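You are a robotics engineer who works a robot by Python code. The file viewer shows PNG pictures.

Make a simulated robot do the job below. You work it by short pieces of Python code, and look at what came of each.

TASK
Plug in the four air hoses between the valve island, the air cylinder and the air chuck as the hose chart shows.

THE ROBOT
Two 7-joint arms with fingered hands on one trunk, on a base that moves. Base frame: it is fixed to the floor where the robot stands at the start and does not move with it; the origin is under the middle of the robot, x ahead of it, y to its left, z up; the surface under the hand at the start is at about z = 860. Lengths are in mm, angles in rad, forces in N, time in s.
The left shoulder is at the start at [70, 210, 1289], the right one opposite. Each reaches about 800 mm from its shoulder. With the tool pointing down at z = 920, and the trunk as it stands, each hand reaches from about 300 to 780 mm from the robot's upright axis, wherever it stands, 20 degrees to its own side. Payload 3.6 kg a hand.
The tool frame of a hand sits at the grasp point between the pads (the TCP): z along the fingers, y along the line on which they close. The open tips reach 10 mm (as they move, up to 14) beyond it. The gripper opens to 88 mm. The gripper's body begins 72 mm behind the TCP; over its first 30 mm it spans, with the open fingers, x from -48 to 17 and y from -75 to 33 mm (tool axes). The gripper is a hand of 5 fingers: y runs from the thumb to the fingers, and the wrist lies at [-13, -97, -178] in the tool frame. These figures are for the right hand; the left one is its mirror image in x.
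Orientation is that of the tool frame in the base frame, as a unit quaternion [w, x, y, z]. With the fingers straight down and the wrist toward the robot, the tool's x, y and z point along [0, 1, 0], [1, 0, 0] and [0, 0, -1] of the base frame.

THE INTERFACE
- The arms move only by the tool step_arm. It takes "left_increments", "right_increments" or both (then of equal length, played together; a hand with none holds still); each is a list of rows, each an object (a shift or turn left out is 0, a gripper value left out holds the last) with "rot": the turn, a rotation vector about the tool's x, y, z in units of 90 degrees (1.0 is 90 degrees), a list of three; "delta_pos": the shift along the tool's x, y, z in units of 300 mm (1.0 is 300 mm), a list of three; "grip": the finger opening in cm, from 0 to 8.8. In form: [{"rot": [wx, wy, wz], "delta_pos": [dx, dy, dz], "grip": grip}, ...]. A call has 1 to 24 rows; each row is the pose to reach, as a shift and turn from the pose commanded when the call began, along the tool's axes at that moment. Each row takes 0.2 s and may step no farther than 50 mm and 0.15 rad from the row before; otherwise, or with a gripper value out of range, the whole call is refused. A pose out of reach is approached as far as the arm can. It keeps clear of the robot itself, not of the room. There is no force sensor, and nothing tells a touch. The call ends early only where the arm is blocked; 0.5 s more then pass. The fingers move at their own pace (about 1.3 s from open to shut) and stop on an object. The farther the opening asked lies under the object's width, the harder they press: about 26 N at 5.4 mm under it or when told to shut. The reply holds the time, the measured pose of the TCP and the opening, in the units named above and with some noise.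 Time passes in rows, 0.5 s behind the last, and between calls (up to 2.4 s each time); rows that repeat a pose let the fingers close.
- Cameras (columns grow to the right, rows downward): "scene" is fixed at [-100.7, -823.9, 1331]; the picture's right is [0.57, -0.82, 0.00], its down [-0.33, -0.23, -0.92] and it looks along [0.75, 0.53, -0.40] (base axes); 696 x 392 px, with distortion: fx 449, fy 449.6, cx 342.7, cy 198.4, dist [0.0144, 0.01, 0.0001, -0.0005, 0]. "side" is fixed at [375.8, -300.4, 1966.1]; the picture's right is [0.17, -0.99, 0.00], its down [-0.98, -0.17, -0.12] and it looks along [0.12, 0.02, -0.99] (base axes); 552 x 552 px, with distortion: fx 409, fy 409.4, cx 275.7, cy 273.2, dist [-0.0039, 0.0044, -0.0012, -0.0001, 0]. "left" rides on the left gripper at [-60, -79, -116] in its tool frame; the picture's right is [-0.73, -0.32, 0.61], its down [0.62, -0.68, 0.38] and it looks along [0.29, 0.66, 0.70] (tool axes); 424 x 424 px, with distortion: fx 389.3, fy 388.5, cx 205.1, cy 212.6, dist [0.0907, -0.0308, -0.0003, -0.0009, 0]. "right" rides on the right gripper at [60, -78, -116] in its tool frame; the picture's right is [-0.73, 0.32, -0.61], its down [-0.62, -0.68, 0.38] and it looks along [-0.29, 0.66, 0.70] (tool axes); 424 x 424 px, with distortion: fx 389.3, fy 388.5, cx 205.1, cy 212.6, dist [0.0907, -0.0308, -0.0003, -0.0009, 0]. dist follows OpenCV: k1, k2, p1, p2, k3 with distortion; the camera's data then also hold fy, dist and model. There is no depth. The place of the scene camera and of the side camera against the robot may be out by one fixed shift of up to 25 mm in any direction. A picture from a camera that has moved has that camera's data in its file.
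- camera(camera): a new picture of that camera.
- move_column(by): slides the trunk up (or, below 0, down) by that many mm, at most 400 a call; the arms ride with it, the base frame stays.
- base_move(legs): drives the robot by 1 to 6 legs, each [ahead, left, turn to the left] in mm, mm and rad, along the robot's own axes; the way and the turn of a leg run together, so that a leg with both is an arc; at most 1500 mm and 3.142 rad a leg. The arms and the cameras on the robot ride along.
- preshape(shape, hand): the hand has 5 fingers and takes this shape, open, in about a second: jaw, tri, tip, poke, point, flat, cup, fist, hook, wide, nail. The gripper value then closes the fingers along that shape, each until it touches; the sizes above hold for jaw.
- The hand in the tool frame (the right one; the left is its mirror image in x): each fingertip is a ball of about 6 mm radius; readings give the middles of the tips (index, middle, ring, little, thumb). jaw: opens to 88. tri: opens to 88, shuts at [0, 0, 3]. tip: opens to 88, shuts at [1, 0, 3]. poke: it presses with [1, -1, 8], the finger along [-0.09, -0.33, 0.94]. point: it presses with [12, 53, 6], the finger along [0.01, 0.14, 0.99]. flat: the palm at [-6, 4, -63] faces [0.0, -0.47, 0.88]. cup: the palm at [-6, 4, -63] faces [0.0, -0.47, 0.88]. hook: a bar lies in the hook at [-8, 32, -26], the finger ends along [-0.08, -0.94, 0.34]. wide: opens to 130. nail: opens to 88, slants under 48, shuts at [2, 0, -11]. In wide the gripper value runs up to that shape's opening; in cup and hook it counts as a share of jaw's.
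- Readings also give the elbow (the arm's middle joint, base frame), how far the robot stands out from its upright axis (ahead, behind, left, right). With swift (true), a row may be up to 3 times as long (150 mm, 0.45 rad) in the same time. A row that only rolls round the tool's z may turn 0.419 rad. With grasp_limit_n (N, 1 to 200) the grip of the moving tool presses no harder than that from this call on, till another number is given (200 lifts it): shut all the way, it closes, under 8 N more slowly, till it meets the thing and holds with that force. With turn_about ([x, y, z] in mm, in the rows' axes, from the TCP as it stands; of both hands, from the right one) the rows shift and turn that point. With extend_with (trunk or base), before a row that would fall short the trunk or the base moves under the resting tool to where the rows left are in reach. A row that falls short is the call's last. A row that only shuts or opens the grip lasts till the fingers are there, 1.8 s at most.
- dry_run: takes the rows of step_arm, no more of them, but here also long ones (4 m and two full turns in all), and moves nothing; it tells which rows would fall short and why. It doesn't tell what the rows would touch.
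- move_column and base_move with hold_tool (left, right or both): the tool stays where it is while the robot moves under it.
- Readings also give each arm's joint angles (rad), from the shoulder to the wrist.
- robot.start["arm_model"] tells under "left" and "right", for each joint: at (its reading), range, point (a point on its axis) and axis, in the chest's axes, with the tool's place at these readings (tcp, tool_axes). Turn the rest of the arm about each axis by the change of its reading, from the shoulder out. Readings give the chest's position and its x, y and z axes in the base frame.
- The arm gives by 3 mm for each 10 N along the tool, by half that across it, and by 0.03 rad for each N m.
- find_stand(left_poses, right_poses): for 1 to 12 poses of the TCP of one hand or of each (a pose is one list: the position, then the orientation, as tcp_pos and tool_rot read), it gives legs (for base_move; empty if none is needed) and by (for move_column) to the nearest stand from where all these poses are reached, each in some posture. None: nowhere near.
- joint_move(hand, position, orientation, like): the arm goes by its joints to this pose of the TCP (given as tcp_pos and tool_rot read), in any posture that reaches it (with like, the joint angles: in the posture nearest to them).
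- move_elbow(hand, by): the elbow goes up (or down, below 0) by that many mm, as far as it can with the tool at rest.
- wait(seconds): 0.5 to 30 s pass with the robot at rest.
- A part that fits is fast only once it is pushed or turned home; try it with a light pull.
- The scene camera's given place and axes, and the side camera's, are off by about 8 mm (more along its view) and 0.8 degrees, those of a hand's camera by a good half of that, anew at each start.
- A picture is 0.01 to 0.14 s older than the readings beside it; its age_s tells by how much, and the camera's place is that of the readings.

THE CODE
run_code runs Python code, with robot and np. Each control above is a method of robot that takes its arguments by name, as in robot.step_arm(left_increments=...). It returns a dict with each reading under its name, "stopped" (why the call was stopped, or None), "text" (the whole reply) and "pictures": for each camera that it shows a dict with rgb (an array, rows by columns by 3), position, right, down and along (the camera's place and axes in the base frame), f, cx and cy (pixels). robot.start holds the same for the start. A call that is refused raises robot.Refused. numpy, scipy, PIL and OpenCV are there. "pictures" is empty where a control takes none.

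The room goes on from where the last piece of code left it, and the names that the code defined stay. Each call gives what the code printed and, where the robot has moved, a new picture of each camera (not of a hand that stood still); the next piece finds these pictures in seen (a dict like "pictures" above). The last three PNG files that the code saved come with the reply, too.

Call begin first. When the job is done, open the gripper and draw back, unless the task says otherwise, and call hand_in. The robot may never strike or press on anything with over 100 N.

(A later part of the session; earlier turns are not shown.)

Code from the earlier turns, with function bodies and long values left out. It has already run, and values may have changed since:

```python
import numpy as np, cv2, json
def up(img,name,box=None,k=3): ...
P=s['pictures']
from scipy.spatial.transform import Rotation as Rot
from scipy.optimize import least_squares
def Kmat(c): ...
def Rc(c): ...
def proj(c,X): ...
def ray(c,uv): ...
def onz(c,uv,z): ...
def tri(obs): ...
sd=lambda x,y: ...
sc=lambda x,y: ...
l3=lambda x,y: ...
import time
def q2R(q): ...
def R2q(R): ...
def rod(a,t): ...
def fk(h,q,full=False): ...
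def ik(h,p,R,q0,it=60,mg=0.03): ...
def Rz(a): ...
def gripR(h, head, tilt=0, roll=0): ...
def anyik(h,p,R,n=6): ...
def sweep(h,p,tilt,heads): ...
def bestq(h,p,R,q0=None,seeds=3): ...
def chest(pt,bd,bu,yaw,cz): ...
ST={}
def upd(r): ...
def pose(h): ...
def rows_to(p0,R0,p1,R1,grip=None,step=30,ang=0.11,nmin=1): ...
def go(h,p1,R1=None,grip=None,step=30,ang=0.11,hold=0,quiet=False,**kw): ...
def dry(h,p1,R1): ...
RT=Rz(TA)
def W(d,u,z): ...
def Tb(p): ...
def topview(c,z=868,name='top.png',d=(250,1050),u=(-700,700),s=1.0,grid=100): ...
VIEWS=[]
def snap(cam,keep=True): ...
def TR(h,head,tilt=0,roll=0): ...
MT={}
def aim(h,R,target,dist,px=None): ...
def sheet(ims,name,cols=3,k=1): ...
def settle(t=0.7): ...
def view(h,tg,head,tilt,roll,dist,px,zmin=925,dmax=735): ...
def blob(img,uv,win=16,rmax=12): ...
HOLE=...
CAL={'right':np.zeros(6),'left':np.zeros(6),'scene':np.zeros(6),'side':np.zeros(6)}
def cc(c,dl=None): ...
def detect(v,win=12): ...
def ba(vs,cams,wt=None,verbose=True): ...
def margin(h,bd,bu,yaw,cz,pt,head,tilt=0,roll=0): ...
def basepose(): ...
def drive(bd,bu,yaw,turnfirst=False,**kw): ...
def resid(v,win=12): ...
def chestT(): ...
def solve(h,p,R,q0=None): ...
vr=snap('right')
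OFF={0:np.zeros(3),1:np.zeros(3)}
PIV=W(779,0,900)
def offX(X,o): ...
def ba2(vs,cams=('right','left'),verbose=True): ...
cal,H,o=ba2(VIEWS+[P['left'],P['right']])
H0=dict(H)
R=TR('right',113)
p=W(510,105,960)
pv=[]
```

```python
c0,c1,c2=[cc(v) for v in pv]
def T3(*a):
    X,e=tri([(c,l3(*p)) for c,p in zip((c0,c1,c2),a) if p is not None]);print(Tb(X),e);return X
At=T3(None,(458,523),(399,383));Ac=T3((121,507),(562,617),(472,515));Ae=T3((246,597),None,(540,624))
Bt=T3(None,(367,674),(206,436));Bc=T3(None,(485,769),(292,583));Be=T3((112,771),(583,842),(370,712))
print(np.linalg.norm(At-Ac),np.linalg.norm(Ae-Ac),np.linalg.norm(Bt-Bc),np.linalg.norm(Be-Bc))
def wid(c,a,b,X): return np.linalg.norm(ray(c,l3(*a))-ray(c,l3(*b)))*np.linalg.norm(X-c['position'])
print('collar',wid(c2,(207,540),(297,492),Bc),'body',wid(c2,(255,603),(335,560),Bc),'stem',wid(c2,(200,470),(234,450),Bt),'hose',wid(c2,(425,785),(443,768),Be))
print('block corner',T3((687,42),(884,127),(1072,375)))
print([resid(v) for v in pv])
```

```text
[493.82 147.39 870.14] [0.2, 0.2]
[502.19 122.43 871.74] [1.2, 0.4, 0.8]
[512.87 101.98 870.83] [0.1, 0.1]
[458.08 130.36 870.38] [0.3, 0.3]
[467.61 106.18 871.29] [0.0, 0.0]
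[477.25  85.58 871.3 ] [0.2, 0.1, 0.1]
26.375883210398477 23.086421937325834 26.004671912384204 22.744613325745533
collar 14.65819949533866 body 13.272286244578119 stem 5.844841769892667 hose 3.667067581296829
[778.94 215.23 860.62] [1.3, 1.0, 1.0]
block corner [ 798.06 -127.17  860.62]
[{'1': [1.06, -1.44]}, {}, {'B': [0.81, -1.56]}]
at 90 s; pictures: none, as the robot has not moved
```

```python
from scipy.ndimage import map_coordinates
DIM=dict(rs=2.85,ls=15.0,rc=7.3,lc=26.0,rb=6.65,lb=40.5,le=49.0,re=4.0)
def outline(c,tip,ax,D,parts):
    # returns 3D points on visible edges and 3D outward directions; ax points toward the tip
    C0=c['position'];pts=[];nrm=[];tag=[]
    def side(s,r):
        X=tip-ax*s;v=C0-X;vp=v-ax*(v@ax);d=np.linalg.norm(vp);e1=vp/d;e2=np.cross(ax,e1);return X,e1,e2,np.arccos(r/d),v@ax
    for nm,s0,s1,r,n in [('stem',2.0,D['ls']-5,D['rs'],8),('collar',D['ls']+1,D['lc']-1,D['rc'],8),('body',D['lc']+2,D['lb']-1,D['rb'],10)]:
        if nm not in parts: continue
        for s in np.linspace(s0,s1,n):
            X,e1,e2,a,_=side(s,r)
            for sg in(1,-1):
                u=e1*np.cos(a)+sg*e2*np.sin(a);pts.append(X+r*u);nrm.append(ax);tag.append(nm)
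    for nm,s,r,angs in [('rim',D['ls'],D['rc'],[-70,-60,-50,-40,40,50,60,70]),('joint',D['lc'],D['rc']*.5+D['rb']*.5,range(-60,61,12)),('tip',0.15,D['rs']-0.6,[-40,-20,0,20,40])]:
        if nm not in parts: continue
        X,e1,e2,a,fr=side(s,r)
        if nm=='joint': r=D['rc'] if fr>0 else D['rc']*.5+D['rb']*.5
        for g in np.radians(list(angs)):
            sg=-1 if (fr>0 and nm in('rim','tip')) else 1
            u=sg*e1*np.cos(g)+e2*np.sin(g);pts.append(X+r*u);nrm.append(np.cross(ax,u));tag.append(nm)
    return np.array(pts),np.array(nrm),tag
def unit(v): return np.array(v,float)/np.linalg.norm(v)
def edges(c,pts,tan,rngpx):
    uv=proj(c,pts);t=proj(c,pts+0.3*tan)-uv;t/=np.linalg.norm(t,axis=1)[:,None];n=np.c_[-t[:,1],t[:,0]]
    o=np.arange(-rngpx-1,rngpx+1.01,0.25);im=c['rgb'].astype(float)
    prof=0
    for k in(-.7,0,.7):
        xy=uv[:,None]+n[:,None]*o[None,:,None]+t[:,None]*k
        prof=prof+np.stack([map_coordinates(im[...,ch],[xy[...,1],xy[...,0]],order=1,mode='nearest') for ch in range(3)],-1)/3
    lum=prof.mean(-1,keepdims=True);f=np.concatenate([(prof-lum)*2.0,lum],-1)
    g=np.linalg.norm(f[:,6:]-f[:,:-6],axis=-1);oo=o[3:-3]
    g2=g*np.exp(-0.5*(oo/rngpx/1.2)**2);i=g2.argmax(1)
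    off=np.zeros(len(uv))
    for j in range(len(uv)):
        a,b=max(0,i[j]-4),min(len(oo),i[j]+5);w=np.clip(g[j,a:b]-0.6*g[j,i[j]],0,None);off[j]=(w*oo[a:b]).sum()/max(w.sum(),1e-9)
    H,Wd=im.shape[:2];ins=(uv[:,0]>2)&(uv[:,0]<Wd-3)&(uv[:,1]>2)&(uv[:,1]<H-3)
    return uv+n*off[:,None],n,np.clip(g[np.arange(len(uv)),i]/40,0,1)*ins
ALL=('stem','collar','body','rim','joint','tip')
def fitplug(cs,tip,ax,parts=ALL,prior=None,free=(),rs=(4,2.5,1.5,1.5),D=None):
    D=dict(D or DIM);tip=np.array(tip,float);ax=unit(ax)
    pl=parts if isinstance(parts,list) else [parts]*len(cs)
    for rp in rs:
        E=[edges(c,*outline(c,tip,ax,D,pp)[:2],rp) for c,pp in zip(cs,pl)]
        b1=unit(np.cross(ax,[0.1,0.2,1]));b2=np.cross(ax,b1)
        def un(x):
            d=dict(D)
            for i,k in enumerate(free):d[k]=D[k]+x[5+i]
            return tip+x[:3],unit(ax+0.03*(x[3]*b1+x[4]*b2)),d
        def f(x):
            t,a,d=un(x);r=[]
            for c,(m,n,w),pp in zip(cs,E,pl): r.append(((proj(c,outline(c,t,a,d,pp)[0])-m)*n).sum(1)*w)
            if prior is not None:r.append(np.array(prior(t,a),float))
            r.append(x*0.01);return np.concatenate(r)
        s=least_squares(f,np.zeros(5+len(free)),loss='cauchy',f_scale=0.5,diff_step=None,x_scale=1.0)
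        tip,ax,D=un(s.x)
    return tip,ax,D,float(np.median(np.abs(s.fun)))
def overlay(c,tip,ax,half=45,k=6,marks=(),D=None,ctr=None):
    m=proj(c,tip-ax*20 if ctr is None else ctr)[0];x0,y0=int(m[0])-half,int(m[1])-half
    im=np.pad(c['rgb'],((400,400),(400,400),(0,0)))[y0+400:y0+400+2*half,x0+400:x0+400+2*half]
    im=cv2.resize(im,None,fx=k,fy=k,interpolation=cv2.INTER_CUBIC)
    to=lambda p:(int(round((p[0]-x0+.5)*k-.5)),int(round((p[1]-y0+.5)*k-.5)))
    for p in proj(c,outline(c,tip,ax,D or DIM,ALL)[0]): cv2.circle(im,to(p),1,(0,255,255),-1)
    for X in marks: cv2.drawMarker(im,to(proj(c,X)[0]),(255,0,255),0,9,1)
    return im
def hp(ax):
    t=Tb(ax);return round(np.degrees(np.arctan2(t[1],t[0])),1),round(np.degrees(np.arcsin(t[2])),1)
t,a,D,e=fitplug([c2],Bt,Bt-Be,free=('rs','ls','rc','rb'),prior=lambda t,a:[(t[2]-871)*3,a[2]*100]);print(Tb(t),hp(a),D,e)
t2,a2,D,e=fitplug([c1,c2],Bt,Bt-Be,free=('rs','ls','rc','rb','lc'));print(Tb(t2),hp(a2),D,e)
tA,aA,DA,e=fitplug([c0,c2],At,At-Ae,free=('rs','ls','rc','rb','lc'));print(Tb(tA),hp(aA),DA,e)
sheet([overlay(c1,t2,a2,60,5,D=D),overlay(c2,t2,a2,60,5,D=D),overlay(c0,tA,aA,60,5,D=DA),overlay(c2,tA,aA,60,5,D=DA)],'a.png',2)
```

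```text
[458.54 130.61 871.  ] (np.float64(111.5), np.float64(-0.0)) {'rs': np.float64(1.7378881689976005), 'ls': np.float64(14.093460421055541), 'rc': np.float64(6.869805377215395), 'lc': 26.0, 'rb': np.float64(6.5592832033541955), 'lb': 40.5, 'le': 49.0, 're': 4.0} 0.15957796772004762
[457.33 130.   871.23] (np.float64(116.7), np.float64(4.8)) {'rs': np.float64(0.7236913906152567), 'ls': np.float64(13.481872226057108), 'rc': np.float64(7.170957734952961), 'lc': np.float64(25.0073645007803), 'rb': np.float64(6.6584714650825765), 'lb': 40.5, 'le': 49.0, 're': 4.0} 0.10222028135089674
[494.06 147.65 869.67] (np.float64(114.7), np.float64(2.0)) {'rs': np.float64(0.7373315039502231), 'ls': np.float64(13.726607506675572), 'rc': np.float64(7.153885554681564), 'lc': np.float64(25.496594161310806), 'rb': np.float64(6.655940084592606), 'lb': 40.5, 'le': 49.0, 're': 4.0} 0.06851530800476076
at 90 s; pictures: a.png
```

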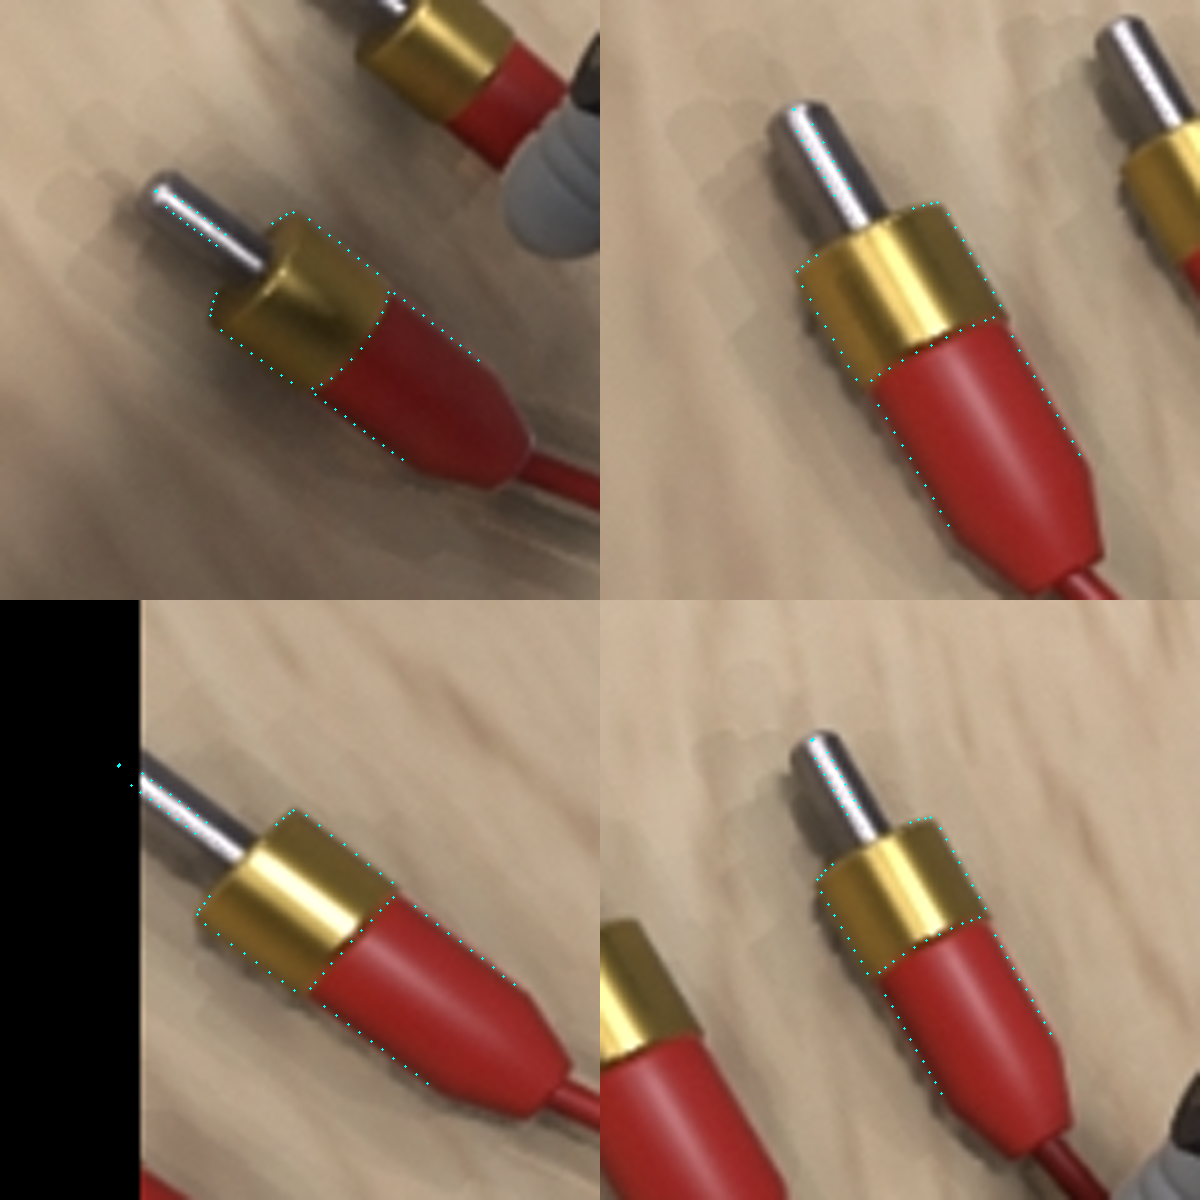

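```python
DIM.update(rs=2.95,ls=14.0,rc=7.15,lc=25.5,rb=6.65,lb=40.0,le=48.5)
NB=('collar','body','rim','joint')
def fit2(cs,tip,ax,parts=NB,prior=None,stem=True,rs=(5,3,2,1.5)):
    t,a,_,e=fitplug(cs,tip,ax,parts,prior,rs=rs)
    if stem:
        pp=[tuple(p)+('stem',) for p in parts] if isinstance(parts,list) else tuple(parts)+('stem',)
        t,a,_,e=fitplug(cs,t,a,pp,prior,rs=(1.2,1.2))
    return t,a,e
def fine(h,p,R=None,tol=0.4,n=3,grip=None):
    for i in range(n):
        go(h,p,R,grip=grip,hold=1,quiet=True)
        e=np.linalg.norm(pose(h)[0]-p)
        if e<tol:break
    print(h,'fine',Tb(pose(h)[0]),'err',Tb(pose(h)[0]-p),'q',np.array(ST[h+'_joint angles']))
tA,aA,e=fit2([c0,c2],At,At-Ae,stem=False);print(Tb(tA),hp(aA),e)
hd=hp(aA)[0];R=TR('right',hd,3);g=tA-aA*34;g[2]=870.5
go('right',g+[0,0,40],R,grip=3.0)
fine('right',g+[0,0,24]-aA*8,R);settle();v=snap('right');c=cc(v)
t,a,e=fit2([c],tA,aA,('collar','rim','joint'),prior=lambda t,a:[(t[2]-870.5)*3,a[2]*100],stem=False);print(Tb(t),hp(a),e)
t,a,e=fit2([c,c0,c2],tA,aA,[('collar','rim','joint'),NB,NB],stem=False);print(Tb(t),hp(a),e)
sheet([overlay(c,t,a,70,5)],'a.png',1)
def dryp(h,wps):
    p0,R0=pose(h);rows=[];pa,Ra=p0,R0
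    n=24//len(wps)
    for p1,R1 in wps:
        rv=Rot.from_matrix(Ra.T@R1).as_rotvec()
        for i in range(1,n+1):
            p=pa+(p1-pa)*i/n;R=Ra@Rot.from_rotvec(rv*i/n).as_matrix()
            rows.append({'delta_pos':(R0.T@(p-p0)/300).tolist(),'rot':(Rot.from_matrix(R0.T@R).as_rotvec()/(np.pi/2)).tolist()})
        pa,Ra=p1,R1
    return robot.dry_run(**{h+'_increments':rows})['text'].split('\n')[0]
print(dryp('right',[(W(560,50,920),TR('right',100,3)),(W(660,-250,915),TR('right',40,3)),(W(680,-345,905),TR('right',0,3)),(W(760,-345,902),TR('right',0,3))]))
```

```text
[493.72 147.66 869.87] (np.float64(115.2), np.float64(2.3)) 0.06493699945442973
right at [ 512.3 -103.9  911.1] err [1.39 0.44 0.6 ] [-0.    0.22  0.36] open 29.0 q [ 0.01  0.2  -0.39  1.81 -0.2  -1.23  0.77]
right fine [511.71 110.12 892.5 ] err [ 0.12  0.43 -1.68] q [-0.01  0.21 -0.39  1.77 -0.21 -1.17  0.78]
[494.36 148.81 870.55] (np.float64(115.6), np.float64(0.1)) 0.19447894950627864
[494.45 148.16 868.96] (np.float64(114.4), np.float64(1.7)) 0.16863322505111056
every row is in reach
at 95 s; pictures: scene, right, side, a.png
```

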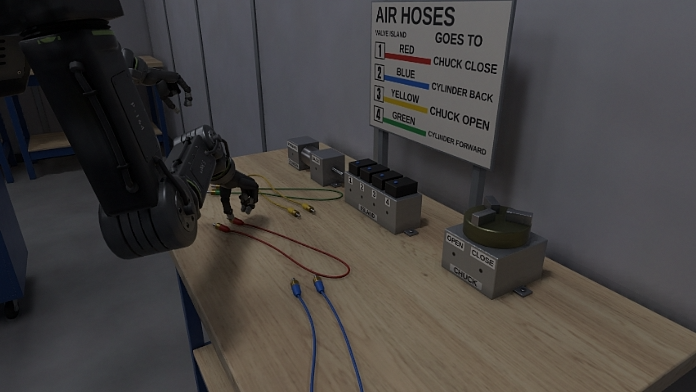

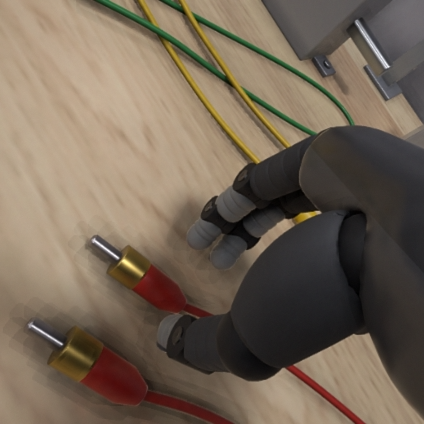

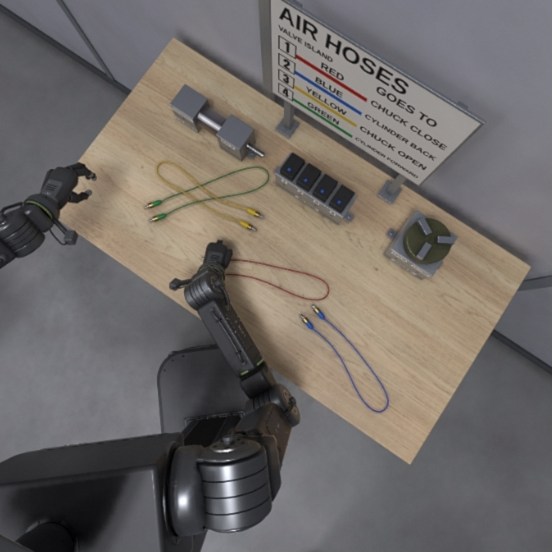

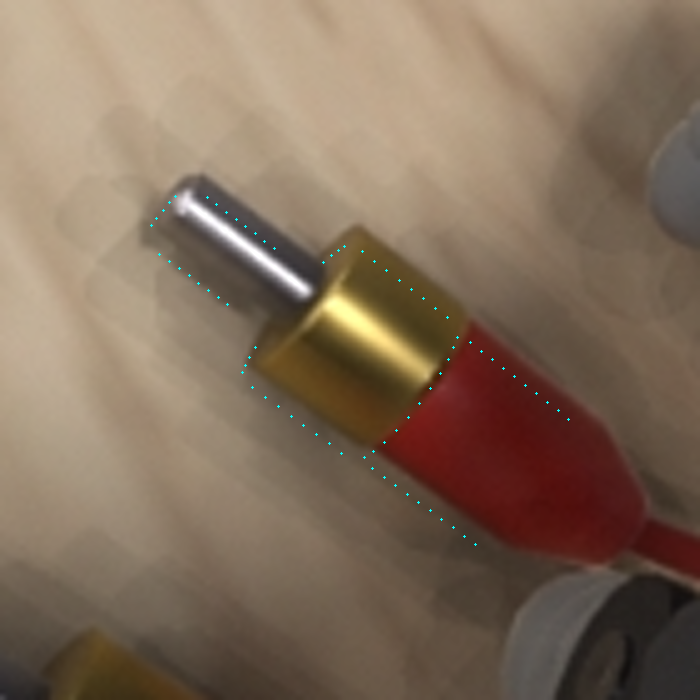

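```python
def nudge(h,dw,hold=1,n=1,rot=None,grip=None,**kw):
    p0,R0=pose(h);d=R0.T@np.array(dw,float)/300;rv=np.zeros(3) if rot is None else R0.T@np.array(rot)/(np.pi/2)
    rows=[{'delta_pos':(d*i/n).tolist(),'rot':(rv*i/n).tolist()} for i in range(1,n+1)]
    if grip is not None:
        for r in rows:r['grip']=grip
    return upd(robot.step_arm(**{h+'_increments':rows+[rows[-1]]*hold},**kw))
pr=lambda t,a:[(t[2]-870.5)*10,a[2]*300]
t,a,e=fit2([c],tA,aA,NB,prior=pr,stem=False)
p00=pose('right')[0];cmd=np.zeros(3)
for dw in [(0,0,0),(0,0,1),(0,0,1),(0,0,1),(0,0,-1),(0,0,-1),(0,0,-1),(1,0,0),(1,0,0),(1,0,0),(-1,0,0),(-1,0,0),(-1,0,0),(0,3,0),(0,-3,0)]:
    nudge('right',W(*dw),hold=0);cmd+=dw;pa=pose('right')[0];settle(0.8);pb=pose('right')[0]
    c=cc(snap('right',False));t,a,e=fit2([c],t,a,NB,prior=pr,stem=False,rs=(3,1.5))
    print(cmd,Tb(pa-p00),Tb(pb-p00),'plug',Tb(t-a*20),hp(a)[0],round(e,2))
```

```text
[0. 0. 0.] [0.  0.  0.4] [0.  0.  0.4] plug [502.95 130.94 870.5 ] 113.4 0.17
[0. 0. 1.] [-1.2   0.22  1.8 ] [-1.07  0.17  1.8 ] plug [501.77 129.52 870.49] 113.6 0.15
[0. 0. 2.] [-1.07  0.17  2.2 ] [-1.42  0.23  3.2 ] plug [502.95 130.48 870.5 ] 113.5 0.15
[0. 0. 3.] [-1.42  0.23  3.6 ] [0.  0.  3.5] plug [502.16 129.84 870.5 ] 113.5 0.14
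[0. 0. 2.] [ 0.04 -0.09  3.4 ] [-0.66 -0.96  3.1 ] plug [500.34 130.62 870.5 ] 113.9 0.18
[0. 0. 1.] [-0.66 -0.96  3.  ] [-1.27 -0.36  1.8 ] plug [499.82 129.64 870.5 ] 113.8 0.16
[0. 0. 0.] [-0.37  1.04  2.3 ] [-0.14  1.03  2.5 ] plug [501.92 129.54 870.5 ] 113.7 0.14
[1. 0. 0.] [ 0.18 -1.13  1.3 ] [ 0.32 -1.17  1.3 ] plug [501.7  129.17 870.5 ] 113.7 0.15
[2. 0. 0.] [ 0.61 -1.59  0.5 ] [ 0.75 -1.64  0.6 ] plug [502.15 130.89 870.5 ] 113.7 0.13
[3. 0. 0.] [ 1.03 -0.08  1.5 ] [1.8  0.38 1.4 ] plug [501.86 130.46 870.5 ] 113.6 0.13
[2. 0. 0.] [ 1.65 -0.24  0.9 ] [-0.45  0.02  1.7 ] plug [501.68 130.98 870.5 ] 113.6 0.17
[1. 0. 0.] [-0.45  0.02  1.7 ] [-0.52 -2.    1.7 ] plug [501.63 130.38 870.49] 113.6 0.16
[0. 0. 0.] [-2.76 -0.71  0.3 ] [-2.49 -0.81  0.3 ] plug [501.11 131.1  870.5 ] 113.7 0.14
[0. 3. 0.] [-2.35  3.22 -1.  ] [-2.39  3.08 -1.  ] plug [501.77 129.96 870.5 ] 113.6 0.13
[0. 0. 0.] [-2.66 -0.66  0.1 ] [-2.57 -0.62  0.1 ] plug [500.85 130.14 870.5 ] 113.5 0.13
at 115 s; pictures: scene, side
```

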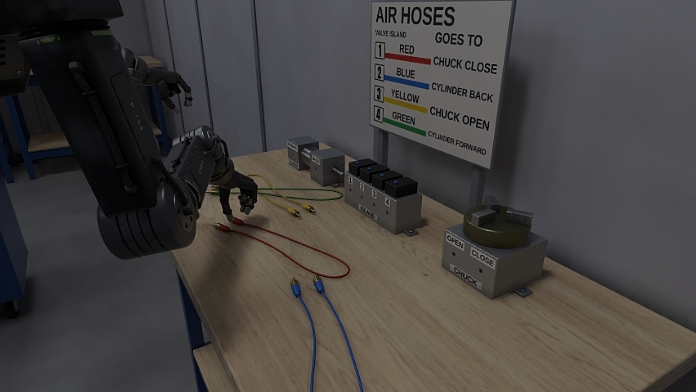

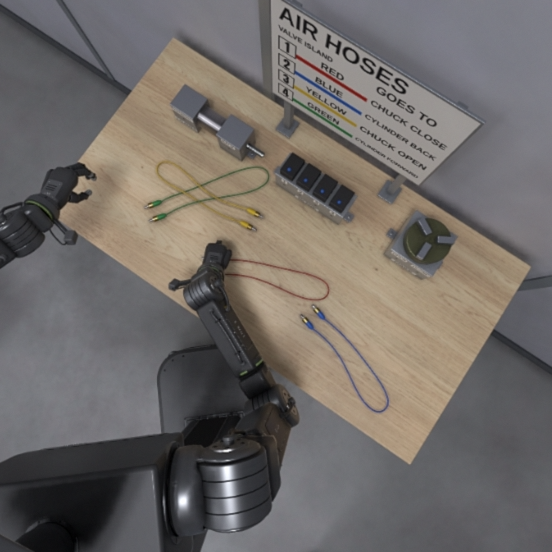

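```python
ZT=862.5
def pj(c,X):
    q=(X-c['position'])@Rc(c).T;z=np.maximum(q[...,2],1e-3);x=q[...,0]/z;y=q[...,1]/z;r2=x*x+y*y;k=c['dist'];f=1+k[0]*r2+k[1]*r2*r2
    uv=np.stack([(x*f+2*k[2]*x*y+k[3]*(r2+2*x*x))*c['f']+c['cx'],(y*f+k[2]*(r2+2*y*y)+2*k[3]*x*y)*c['fy']+c['cy']],-1)
    return uv,(q[...,2]>10)&(r2<0.8)
def woodmask(img):
    s=cv2.GaussianBlur(img.astype('f4'),(0,0),1.0)+1;r,g,b=s[...,0],s[...,1],s[...,2]
    m=(r/b>1.17)&(r/b<1.85)&(r/g>1.05)&(r/g<1.36)&(g/b>1.06)&(g/b<1.45)&(r>62)
    m=cv2.morphologyEx(m.astype(np.uint8),cv2.MORPH_CLOSE,np.ones((2,2),np.uint8))
    m=cv2.morphologyEx(m,cv2.MORPH_OPEN,np.ones((7,7),np.uint8))
    return cv2.erode(m,np.ones((7,7),np.uint8),borderValue=0)
MD0,MD1,MU0,MU1,MS=370,960,-590,580,0.75
_dd=np.arange(MD1,MD0,-MS);_uu=np.arange(MU1,MU0,-MS);_U,_D=np.meshgrid(_uu,_dd)
GX=np.stack([_D,_U,np.full(_D.shape,ZT)],-1)@RT.T
def ortho(c,maxd=420):
    uv,ok=pj(c,GX);dist=np.linalg.norm(GX-c['position'],axis=-1);ok&=(dist<maxd)&((c['position'][2]-ZT)/dist>0.33)
    uv=uv.astype('f4');uv[~ok]=-9
    g=np.log(c['rgb'].astype('f4').mean(2)+5);g=cv2.GaussianBlur(g,(0,0),0.6)
    im=cv2.remap(g,uv[...,0],uv[...,1],cv2.INTER_CUBIC);m=cv2.remap(woodmask(c['rgb']),uv[...,0],uv[...,1],cv2.INTER_NEAREST).astype('f4')
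    bl=lambda s:cv2.GaussianBlur(im*m,(0,0),s)/(cv2.GaussianBlur(m,(0,0),s)+1e-4)
    m2=cv2.erode(m,np.ones((7,7),np.uint8))
    return (bl(1.0)-bl(3.5))*m2,m2
t=time.time();os_=[ortho(cc(v)) for v in (pv[0],pv[1],pv[2],v)];print(time.time()-t)
sheet([np.repeat(np.clip(128+o[0][250:750,350:850]*4000,0,255).astype(np.uint8)[...,None],3,2) for o in os_],'a.png',2)
```

```text
4.500237703323364
at 115 s; pictures: a.png
```

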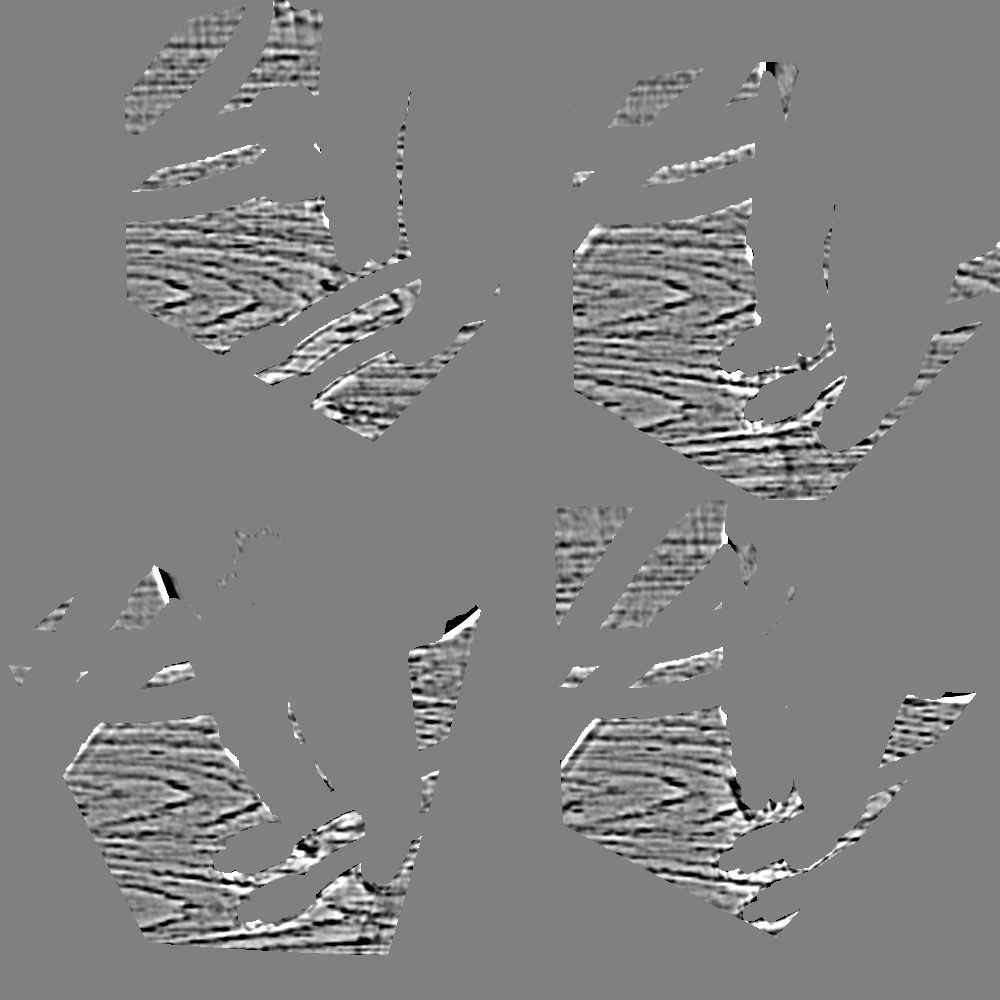

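```python
def ortho(c,maxd=400):
    uv,ok=pj(c,GX[::16,::16]);dist=np.linalg.norm(GX[::16,::16]-c['position'],axis=-1)
    ok&=(dist<maxd)&(uv>-10).all(-1)&(uv<434).all(-1)
    if ok.sum()<4:return None
    I,J=np.nonzero(ok);i0,i1,j0,j1=max(0,I.min()*16-16),I.max()*16+16,max(0,J.min()*16-16),J.max()*16+16
    G=GX[i0:i1,j0:j1];uv,ok=pj(c,G);dist=np.linalg.norm(G-c['position'],axis=-1);ok&=(dist<maxd)&((c['position'][2]-ZT)/dist>0.33)
    uv=uv.astype('f4');uv[~ok]=-9
    g=np.log(c['rgb'].astype('f4').mean(2)+5);g=cv2.GaussianBlur(g,(0,0),0.6)
    im=cv2.remap(g,uv[...,0],uv[...,1],cv2.INTER_CUBIC);m=cv2.remap(woodmask(c['rgb']),uv[...,0],uv[...,1],cv2.INTER_NEAREST).astype('f4')
    bl=lambda s:cv2.GaussianBlur(im*m,(0,0),s)/(cv2.GaussianBlur(m,(0,0),s)+1e-4)
    m2=cv2.erode(m,np.ones((5,5),np.uint8))
    return dict(im=np.clip(bl(1.0)-bl(3.0),-.05,.05)*m2,m=m2,i0=i0,j0=j0,C=c['position'].copy(),R=Rc(c).T.copy())
def gpt(i,j): return np.stack([MD1-MS*np.asarray(i,float),MU1-MS*np.asarray(j,float),np.full(np.shape(i),ZT)],-1)@RT.T
def match(A,B,sr=7,hp_=18,stride=24):
    i0=max(A['i0'],B['i0']);j0=max(A['j0'],B['j0']);i1=min(A['i0']+A['im'].shape[0],B['i0']+B['im'].shape[0]);j1=min(A['j0']+A['im'].shape[1],B['j0']+B['im'].shape[1])
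    out=[];e=hp_+sr+1
    for i in range(i0+e,i1-e,stride):
        for j in range(j0+e,j1-e,stride):
            ai,aj,bi,bj=i-A['i0'],j-A['j0'],i-B['i0'],j-B['j0']
            ma=A['m'][ai-hp_:ai+hp_+1,aj-hp_:aj+hp_+1];mb=B['m'][bi-hp_:bi+hp_+1,bj-hp_:bj+hp_+1]
            if (ma*mb).mean()<0.6:continue
            a=A['im'][ai-hp_:ai+hp_+1,aj-hp_:aj+hp_+1]
            bb=B['im'][bi-hp_-sr:bi+hp_+sr+1,bj-hp_-sr:bj+hp_+sr+1];bm=B['m'][bi-hp_-sr:bi+hp_+sr+1,bj-hp_-sr:bj+hp_+sr+1]
            cr=lambda x,y:cv2.matchTemplate(x,y,cv2.TM_CCORR)
            n=cr(bb,a)/np.sqrt(np.maximum(cr(bb*bb,ma)*cr(bm,a*a),1e-12))
            y,x=np.unravel_index(n.argmax(),n.shape);pk=n[y,x]
            if pk<0.6 or not(0<y<2*sr and 0<x<2*sr):continue
            s=n[y-1:y+2,x-1:x+2].astype(float);g=np.array([s[2,1]-s[0,1],s[1,2]-s[1,0]])/2
            hxy=(s[2,2]+s[0,0]-s[0,2]-s[2,0])/4;Hh=-np.array([[s[2,1]+s[0,1]-2*s[1,1],hxy],[hxy,s[1,2]+s[1,0]-2*s[1,1]]])
            if np.linalg.eigvalsh(Hh)[0]<=1e-3:continue
            d=np.linalg.solve(Hh,g)
            if np.abs(d).max()>1.2:continue
            cov=np.linalg.inv(Hh)*max(1-pk,0.03)/20*MS**2+np.eye(2)*0.08**2
            Lm=np.linalg.cholesky(np.linalg.inv(cov)).T@(RT.T[:2])
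            ga,gb=gpt(i,j),gpt(i+y-sr+d[0],j+x-sr+d[1])
            out.append((A['R'].T@(ga-A['C']),B['R'].T@(gb-B['C']),Lm,pk))
    if len(out)<3:return None
    return [np.array(z) for z in zip(*out)]
def skew(v):
    o=np.zeros(v.shape[:-1]+(3,3));o[...,0,1]=-v[...,2];o[...,0,2]=v[...,1];o[...,1,0]=v[...,2];o[...,1,2]=-v[...,0];o[...,2,0]=-v[...,1];o[...,2,1]=v[...,0];return o
def ground(C,R,d):
    D=d@R.T;t=(ZT-C[2])/D[:,2];g=C+D*t[:,None];M=np.eye(3)[None]-D[:,:,None]*np.array([0,0,1.])[None,None]/D[:,2,None,None]
    return g,np.concatenate([M,-M@skew(D*t[:,None])],2)
def mc(v):
    o=dict(v);o['position']=v['C'];o['right'],o['down'],o['along']=v['R'].T;return o
def initpose(v,off=None):
    c=cc(v);v['C0']=c['position'].copy();v['R0']=Rc(c).T.copy()
    v['C']=v['C0']+(0 if off is None else off);v['R']=v['R0'].copy()
def solveBA(vs,free,pairs,HM,freeH,it=8,sp=1.2,sa=0.003):
    idx={i:6*n for n,i in enumerate(free)};hk={k:6*len(free)+3*n for n,k in enumerate(freeH)};N=6*len(free)+3*len(freeH)
    for _ in range(it):
        A=np.zeros((N,N));b=np.zeros(N);allr=[];hr=[]
        def add(Js,r):
            for o1,J1 in Js:
                b[o1:o1+J1.shape[1]]-=J1.T@r
                for o2,J2 in Js:A[o1:o1+J1.shape[1],o2:o2+J2.shape[1]]+=J1.T@J2
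        for (i,j),(da,db,Lm,pk) in pairs.items():
            if i not in idx and j not in idx:continue
            ga,Ja=ground(vs[i]['C'],vs[i]['R'],da);gb,Jb=ground(vs[j]['C'],vs[j]['R'],db)
            r=np.einsum('nij,nj->ni',Lm,ga-gb);s2=(r**2).sum(1);w=1/np.sqrt(1+s2/(4 if _>1 else 100));allr+=list(np.sqrt(s2))
            Js=[(idx[k],(sg*Lm@J*w[:,None,None]).reshape(-1,6)) for k,J,sg in((i,Ja,1),(j,Jb,-1)) if k in idx]
            add(Js,(r*w[:,None]).ravel())
        for i,v in enumerate(vs):
            if i not in idx and not freeH:continue
            for k,bl in v.get('holes',{}).items():
                if k not in HM:continue
                n=cv2.undistortPoints(np.array(bl[:2],float).reshape(1,1,2),Kmat(v),np.array(v['dist'],float)).ravel()
                D=HM[k]-v['C'];q=v['R'].T@D;r=(q[:2]/q[2]-n)*389/0.12;Jq=np.array([[1,0,-q[0]/q[2]],[0,1,-q[1]/q[2]]])/q[2]*389/0.12@v['R'].T
                w=1/np.sqrt(1+r@r/(9 if _>1 else 400));hr.append(np.linalg.norm(r)*.12);Js=[]
                if i in idx:Js.append((idx[i],np.c_[-Jq,Jq@skew(D)]*w))
                if k in hk:Js.append((hk[k],Jq*w))
                add(Js,r*w)
            if i in idx:
                wv=np.r_[[1/sp]*3,[1/sa]*3]
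                add([(idx[i],np.diag(wv))],wv*np.r_[v['C']-v['C0'],Rot.from_matrix(v['R']@v['R0'].T).as_rotvec()])
        x=np.linalg.solve(A+1e-9*np.eye(N),b)
        for i,o in idx.items():vs[i]['C']=vs[i]['C']+x[o:o+3];vs[i]['R']=Rot.from_rotvec(x[o+3:o+6]).as_matrix()@vs[i]['R']
        for k,o in hk.items():HM[k]=HM[k]+x[o:o+3]
    return np.linalg.inv(A),len(allr),(np.median(allr) if allr else 0),(np.median(hr) if hr else 0)
KF=[v for v in VIEWS if v['cam'] in('left','right')]
HM={k:H0[k].copy() for k in H0}
for v in KF:
    initpose(v)
    if 'holes' not in v:detect(v)
def rebuild(rounds=2):
    global PAIRS
    for rnd in range(rounds):
        t=time.time()
        for v in KF:v['o']=ortho(mc(v))
        PAIRS={}
        for i in range(len(KF)):
            for j in range(i):
                if KF[i]['o'] and KF[j]['o']:
                    m=match(KF[i]['o'],KF[j]['o'])
                    if m:PAIRS[i,j]=m
        cov,n,e,he=solveBA(KF,list(range(len(KF))),PAIRS,HM,list(HM));print(len(PAIRS),n,e,he,time.time()-t)
    for k in HM:print(k,Tb(HM[k]))
    return cov
cov=rebuild()
for i,v in enumerate(KF): print(i,v['cam'],sum(len(m[0]) for k,m in PAIRS.items() if i in k),len(v['holes']),Tb(v['C']-v['C0']),np.degrees(Rot.from_matrix(v['R']@v['R0'].T).as_rotvec()))
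```

```text
92 2165 0.47025276083985834 0.039289990354229955 25.681325435638428
95 2254 0.44126630964933516 0.0493709257242983 20.305272102355957
1 [777.29  72.06 904.2 ]
2 [777.33  22.33 904.26]
3 [777.43 -27.39 904.25]
4 [777.59 -77.13 904.22]
B [776.55 250.98 904.19]
C [ 778.1  -342.91  904.23]
F [776.49 399.96 903.96]
O [ 777.96 -279.26  904.25]
0 right 377 5 [0.14 0.12 0.67] [-0.04  0.02 -0.04]
1 right 230 4 [-0.34  1.14 -0.41] [ 0.02 -0.02 -0.09]
2 right 143 3 [0.92 0.48 0.5 ] [0.1  0.01 0.04]
3 right 353 4 [0.63 0.63 0.87] [-0.01 -0.02 -0.03]
4 right 223 3 [0.15 0.7  1.38] [-0.05 -0.07 -0.06]
5 right 235 4 [-0.18  0.82  1.66] [-0.03 -0.04 -0.03]
6 right 151 4 [-0.24  1.81  0.01] [-0.01 -0.08 -0.01]
7 right 87 4 [ 0.96 -0.15  1.54] [-0.02 -0.08 -0.05]
8 right 53 2 [0.8  1.29 1.13] [ 0.04 -0.1   0.17]
9 right 96 2 [0.04 2.01 2.06] [ 0.02 -0.01  0.03]
10 right 114 2 [0.36 1.26 1.44] [0.04 0.11 0.09]
11 right 388 3 [1.65 0.01 1.28] [-0.06 -0.08 -0.1 ]
12 left 212 2 [-0.31 -2.36  0.18] [-0.08 -0.1   0.03]
13 left 172 2 [-0.79 -2.41  0.71] [-0.08 -0.2   0.08]
14 left 193 2 [-1.66 -2.39  0.07] [-0.26 -0.15 -0.04]
15 left 195 1 [-0.76 -1.57  1.11] [-0.37 -0.09 -0.18]
16 left 203 2 [-1.96 -1.68  0.82] [-0.3  -0.24 -0.15]
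17 left 259 4 [-1.3   1.15 -0.51] [-0.23 -0.17 -0.14]
18 left 179 3 [-1.44 -0.7  -0.24] [-0.24 -0.2   0.13]
19 right 148 2 [-0.43  0.75  0.31] [-0.05 -0.04  0.13]
20 right 95 1 [ 1.21 -0.27  1.96] [ 0.03 -0.07 -0.03]
21 right 119 0 [1.28 0.24 1.05] [ 0.04 -0.13 -0.05]
22 right 141 1 [ 1.02 -0.32  1.46] [ 0.1  -0.14 -0.07]
23 right 142 0 [ 0.23 -0.58  0.64] [-0.13 -0.03 -0.08]
at 115 s; pictures: none, as the robot has not moved
```

```python
def rescale():
    s=150/np.linalg.norm(HM['1']-HM['4']);ctr=W(620,0,ZT)
    for k in HM:HM[k]=ctr+(HM[k]-ctr)*s
    for v in KF:v['C']=ctr+(v['C']-ctr)*s
    return s
print(rescale())
for v in KF:v['o']=ortho(mc(v))
for k in HM:print(k,Tb(HM[k]))
# hand-eye and a shift between map and readings
def fitHE():
    def f(x):
        r=[]
        for v in KF:
            dl=x[:6] if v['cam']=='right' else x[6:12];c=cc(v,dl*[1,1,1,.01,.01,.01])
            r+=list((c['position']-v['C']-x[12:15])/0.7)+list(Rot.from_matrix(Rc(c).T@v['R'].T).as_rotvec()/0.0015)
        return np.array(r)
    s=least_squares(f,np.r_[CAL['right']*[1,1,1,100,100,100],CAL['left']*[1,1,1,100,100,100],0,0,0])
    print(s.x,np.std(s.fun),np.sqrt(np.diag(np.linalg.inv(s.jac.T@s.jac))))
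    return s.x
x=fitHE()
def locate(v,off=None,rounds=2,verbose=True,holes=True,nk=8):
    initpose(v,off);v['holes']={}
    for rnd in range(rounds):
        v['o']=ortho(mc(v));c=mc(v)
        if holes:
            v['holes']={}
            for k,X in HM.items():
                D=X-c['position']
                if D@c['along']>60 and Tb(D)[0]/np.linalg.norm(D)>0.15 and k not in USED and pj(c,X)[1]:
                    b=blob(v['rgb'],proj(c,X)[0],6)
                    if b is not None:v['holes'][k]=b
        vs=KF+[v];n=len(KF);pairs={}
        if v['o']:
            A=v['o'];ov=[]
            for j,kf in enumerate(KF):
                B=kf['o']
                if not B:continue
                i0=max(A['i0'],B['i0']);j0=max(A['j0'],B['j0']);i1=min(A['i0']+A['m'].shape[0],B['i0']+B['m'].shape[0]);j1=min(A['j0']+A['m'].shape[1],B['j0']+B['m'].shape[1])
                if i1>i0 and j1>j0: ov.append(((A['m'][i0-A['i0']:i1-A['i0'],j0-A['j0']:j1-A['j0']]*B['m'][i0-B['i0']:i1-B['i0'],j0-B['j0']:j1-B['j0']]).sum(),j))
            for _,j in sorted(ov)[::-1][:nk]:
                m=match(A,KF[j]['o'],stride=14)
                if m:pairs[n,j]=m
        cov,nn,e,he=solveBA(vs,[n],pairs,HM,[],sp=2.0,sa=0.004)
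    v['cov']=cov;v['n']=nn
    if verbose:print('loc n',nn,'e %.2f'%e,'holes',list(v['holes']),'%.2f'%he,'dC',Tb(v['C']-v['C0']),'dR',Tb(np.degrees(Rot.from_matrix(v['R']@v['R0'].T).as_rotvec())))
    return mc(v)
USED=set()
```

```text
1.005431099161394
1 [778.14  72.45 904.42]
2 [778.19  22.45 904.48]
3 [778.29 -27.54 904.48]
4 [778.44 -77.55 904.44]
B [777.4  252.34 904.42]
C [ 778.95 -344.77  904.46]
F [777.34 402.13 904.18]
O [ 778.81 -280.77  904.47]
[ 1.94 -0.23 -4.85 -0.42 -0.44 -0.57  3.46  0.7  -5.65  0.68 -0.14 -0.13  0.02 -0.07 -2.33] 0.7752432299471921 [0.46 0.5  0.63 0.04 0.04 0.04 0.66 0.49 0.58 0.06 0.06 0.06 0.41 0.43 0.7 ]
at 115 s; pictures: none, as the robot has not moved
```

```python
CAL['right']=x[:6]*[1,1,1,.01,.01,.01];CAL['left']=x[6:12]*[1,1,1,.01,.01,.01]
ZT=860.0;GX[...,2]=ZT
for k in HM:HM[k][2]-=2.5;HOLE[k]=HM[k].copy()
for v in KF:
    C_,R_=v['C']-[0,0,2.5],v['R'];initpose(v);v['C'],v['R']=C_,R_;v['o']=ortho(mc(v))
# nominal mounts, averaged over all views
for h in('right','left'):
    vv=[v for v in KF if v['cam']==h]
    Rm=Rot.from_matrix([v['tcp'][1].T@Rc(v).T for v in vv]).mean().as_matrix();tm=np.mean([v['tcp'][1].T@(v['position']-v['tcp'][0]) for v in vv],0)
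    MT[h]=(Rm,tm);print(h,tm,np.std([v['tcp'][1].T@(v['position']-v['tcp'][0]) for v in vv],0))
def mount(h):
    Rm,tm=MT[h];return Rm@Rot.from_rotvec(CAL[h][3:]).as_matrix(),tm+Rm@CAL[h][:3]
def tcp_of(c):
    Rm,tm=mount(c['cam']);R=Rc(c).T@Rm.T;return c['position']-R@tm,R
def look(h,verbose=True,t=0.5,**kw):
    if t:settle(t)
    v=snap(h,False);c=locate(v,verbose=verbose,**kw);return v,c
v,c=look('right');KF.append(v);p00,R00=tcp_of(c);cmd=np.zeros(3);print(Tb(p00),Tb(pose('right')[0]))
for dw in [(0,0,0),(0,0,1),(0,0,1),(0,0,-1),(0,0,-1),(1,0,0),(1,0,0),(-1,0,0),(-1,0,0),(0,0.5,0),(0,0.5,0),(0,20,0),(0,-21,0)]:
    nudge('right',W(*dw),hold=0);cmd+=dw
    v,c=look('right',False,rounds=1);p,R=tcp_of(c)
    print(cmd,'read',Tb(pose('right')[0]-p00),'true',Tb(p-p00),np.degrees(Rot.from_matrix(R@R00.T).as_rotvec()),v['n'])
```

```text
right [  59.62  -79.15 -116.06] [0.76 0.93 0.88]
left [ -59.38  -78.47 -115.94] [0.83 0.83 1.12]
loc n 580 e 0.46 holes [] 0.00 dC [ 1.47  0.43 -1.14] dR [ 0.07 -0.03 -0.12]
[509.28 111.55 892.16] [509.27 109.44 892.7 ]
[0. 0. 0.] read [-0.01 -2.11  0.54] true [-0.01  0.   -0.01] [-0.  0. -0.] 757
[0. 0. 1.] read [ 0.94 -1.79  2.24] true [ 0.91 -0.59  1.72] [0.01 0.01 0.01] 758
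[0. 0. 2.] read [-0.96 -2.43  3.84] true [ 0.58 -1.12  2.39] [-0.01 -0.01  0.01] 755
[0. 0. 1.] read [-0.96 -2.43  3.84] true [ 0.55 -1.11  2.37] [-0.02 -0.   -0.01] 751
[0. 0. 0.] read [-0.92 -2.52  3.24] true [ 0.61 -1.19  1.74] [ 0.   -0.    0.02] 761
[1. 0. 0.] read [ 1.78 -2.17  1.94] true [ 1.53 -1.63  1.11] [-0.03 -0.01 -0.02] 759
[2. 0. 0.] read [ 1.79 -2.93  2.54] true [ 2.96 -1.32  1.52] [-0.04 -0.01 -0.04] 620
[1. 0. 0.] read [ 2.66 -2.43  1.94] true [ 1.68 -1.72  0.85] [-0.02 -0.01 -0.01] 751
[0. 0. 0.] read [ 1.65 -1.9   2.04] true [ 0.8  -1.24  1.3 ] [-0.01 -0.01  0.  ] 733
[0.  0.5 0. ] read [-0.24 -1.12  1.34] true [-0.02 -0.75  0.64] [-0.01 -0.    0.  ] 739
[0. 1. 0.] read [-0.67 -1.86  1.24] true [ 0.01 -0.74  1.37] [-0.01 -0.01  0.01] 748
[ 0. 21.  0.] read [-0.53 18.32  0.94] true [ 0.43 19.65  0.14] [-0.02 -0.    0.01] 692
[0. 0. 0.] read [ 0.27 -1.76  0.34] true [ 0.62 -1.44  0.96] [ 0.   -0.02  0.01] 746
at 129 s; pictures: scene, side
```

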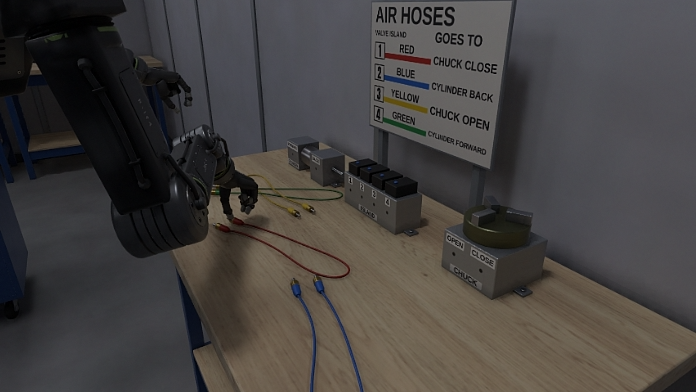

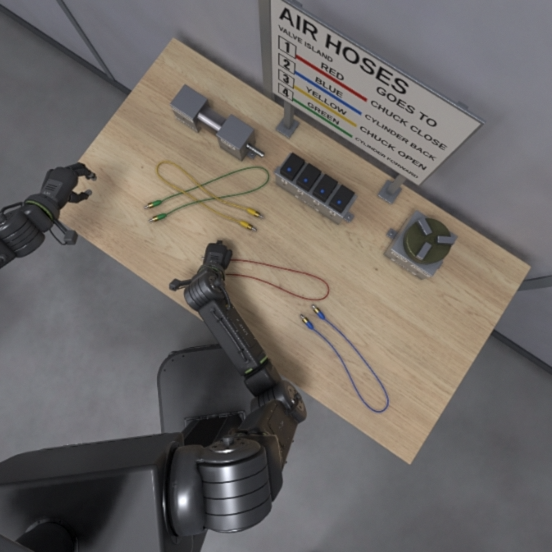

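```python
ONT=lambda t,a:[(t[2]-ZT-7.15)*3,a[2]*100]
tA,aA,e=fit2([mc(pv[0]),mc(pv[2]),c],W(494,148,867.2),W(np.cos(1.98),np.sin(1.98),0),stem=False);print(Tb(tA),hp(aA),e)
im1=overlay(c,tA,aA,60,5)
def servo(h,p,R=None,tol=0.6,n=4,grip=None,verbose=True):
    # bring the camera-measured TCP to p
    for i in range(n+1):
        v,c=look(h,False,rounds=1 if i else 2);pc,Rc_=tcp_of(c);e=np.array(p)-pc;er=np.zeros(3) if R is None else Rot.from_matrix(R@Rc_.T).as_rotvec()
        if verbose:print(' servo',Tb(pc),'err',Tb(e),Tb(np.degrees(er)),v['n'])
        if (np.linalg.norm(e)<tol and np.linalg.norm(er)<0.01) or i==n:break
        nudge(h,e,rot=er,n=max(1,int(np.ceil(np.linalg.norm(e)/8)),int(np.ceil(np.linalg.norm(er)/0.08))),grip=grip,hold=0)
    return v,c
hd=hp(aA)[0];R=TR('right',hd,3);g=tA-aA*34.5;g[2]=ZT+9.8
servo('right',g+[0,0,18],R,tol=1.0)
v,c=servo('right',g+[0,0,2],R,tol=0.8)
print(ST['right_fingertips'])
pc,Rg=tcp_of(c);tips=pc+np.array(ST['right_fingertips'])@Rg.T;print(Tb(tips))
sheet([im1,overlay(c,tA,aA,75,4,marks=tips[[0,1,4]])],'a.png',2)
```

```text
[494.23 148.38 869.87] (np.float64(116.2), np.float64(4.2)) 0.18199840421414035
 servo [509.89 110.17 893.04] err [-0.47  7.34 -5.24] [0.34 0.15 0.77] 762
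 servo [509.5  117.25 887.75] err [-0.07  0.26  0.05] [-0.3  -0.07  0.29] 697
 servo [509.5  117.25 887.72] err [ -0.07   0.26 -15.92] [-0.3  -0.06  0.3 ] 710
 servo [508.03 118.14 873.21] err [ 1.4  -0.63 -1.41] [-0.24 -0.1  -0.2 ] 672
 servo [510.34 117.72 871.64] err [-0.91 -0.21  0.16] [ 0.48  0.03 -0.22] 643
 servo [509.57 118.42 871.95] err [-0.14 -0.91 -0.15] [-0.17 -0.18  0.28] 651
 servo [509.19 117.41 871.37] err [0.24 0.1  0.43] [ 0.16  0.23 -0.22] 643
[[6.3, 20.9, 3.0], [-7.3, 21.2, 3.4], [-21.4, -5.7, -45.8], [-30.0, -6.6, -51.8], [-0.6, -21.5, 2.1]]
[[525.05 132.47 868.73]
 [531.35 120.46 867.67]
 [514.48  93.71 916.08]
 [517.61  85.35 921.65]
 [490.16 107.4  869.2 ]]
at 135 s; pictures: scene, right, side, a.png
```

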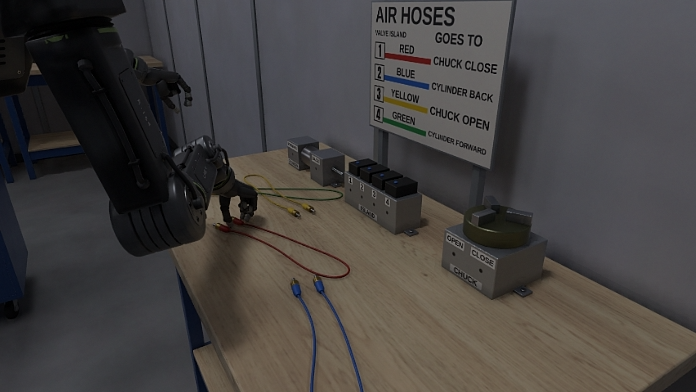

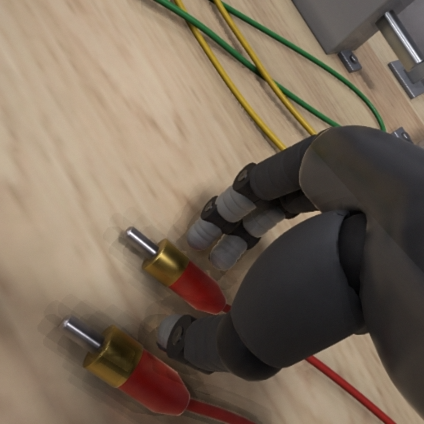

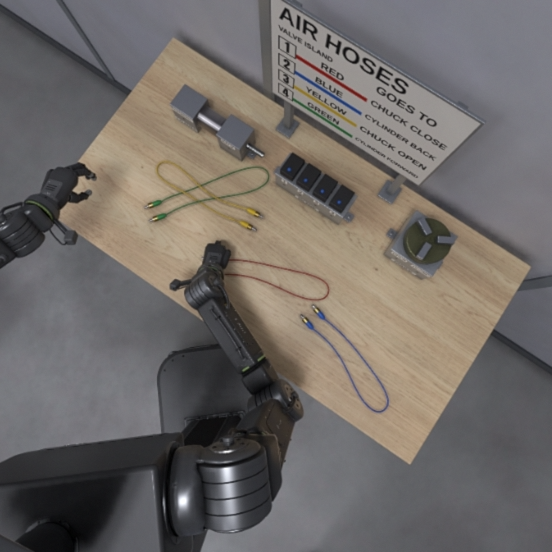

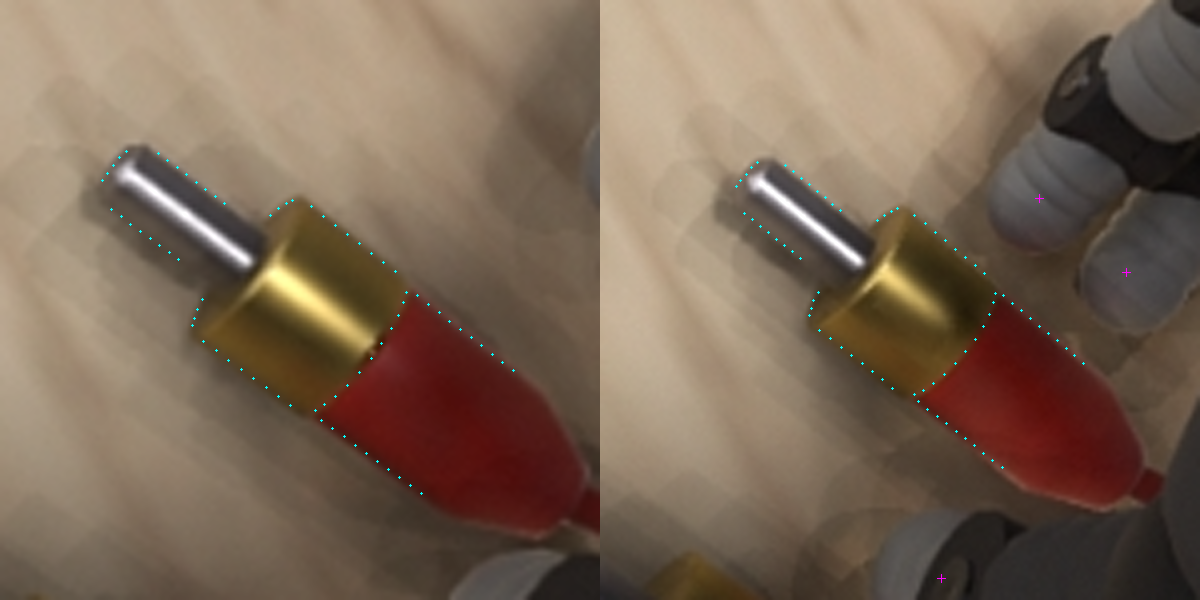

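```python
nudge('right',W(0,0,-1.2),rot=np.radians([0,0,-1.2]),hold=0)
nudge('right',[0,0,0],grip=1.8,hold=1)
nudge('right',[0,0,0],grip=0.0,hold=4);print(ST['right_opening'],ST['right_fingertips'])
v,c=look('right');print(Tb(tcp_of(c)[0]));a1=v['rgb']
nudge('right',[0,0,32],n=4);print(ST['right_opening'],ST['right_fingertips'])
v,c=look('right');print(Tb(tcp_of(c)[0]))
sheet([a1[180:380,80:280],v['rgb'][180:380,80:280]],'a.png',2,3)
```

```text
6.4 [[6.6, 11.2, 3.8], [-7.0, 10.8, 3.1], [-21.4, -6.1, -52.1], [-29.7, -6.9, -56.8], [0.7, -8.9, 1.5]]
loc n 652 e 0.45 holes [] 0.00 dC [ 0.44  0.5  -0.07] dR [ 0.1  -0.09 -0.14]
[510.14 116.86 869.59]
6.4 [[5.8, 9.3, 3.2], [-7.0, 10.8, 3.1], [-21.0, -5.0, -54.8], [-30.1, -4.5, -59.4], [0.7, -8.9, 1.5]]
loc n 745 e 0.47 holes [] 0.00 dC [ 0.07  0.59 -0.17] dR [ 0.    0.08 -0.01]
[510.9  116.56 901.13]
at 141 s; pictures: scene, right, side, a.png
```

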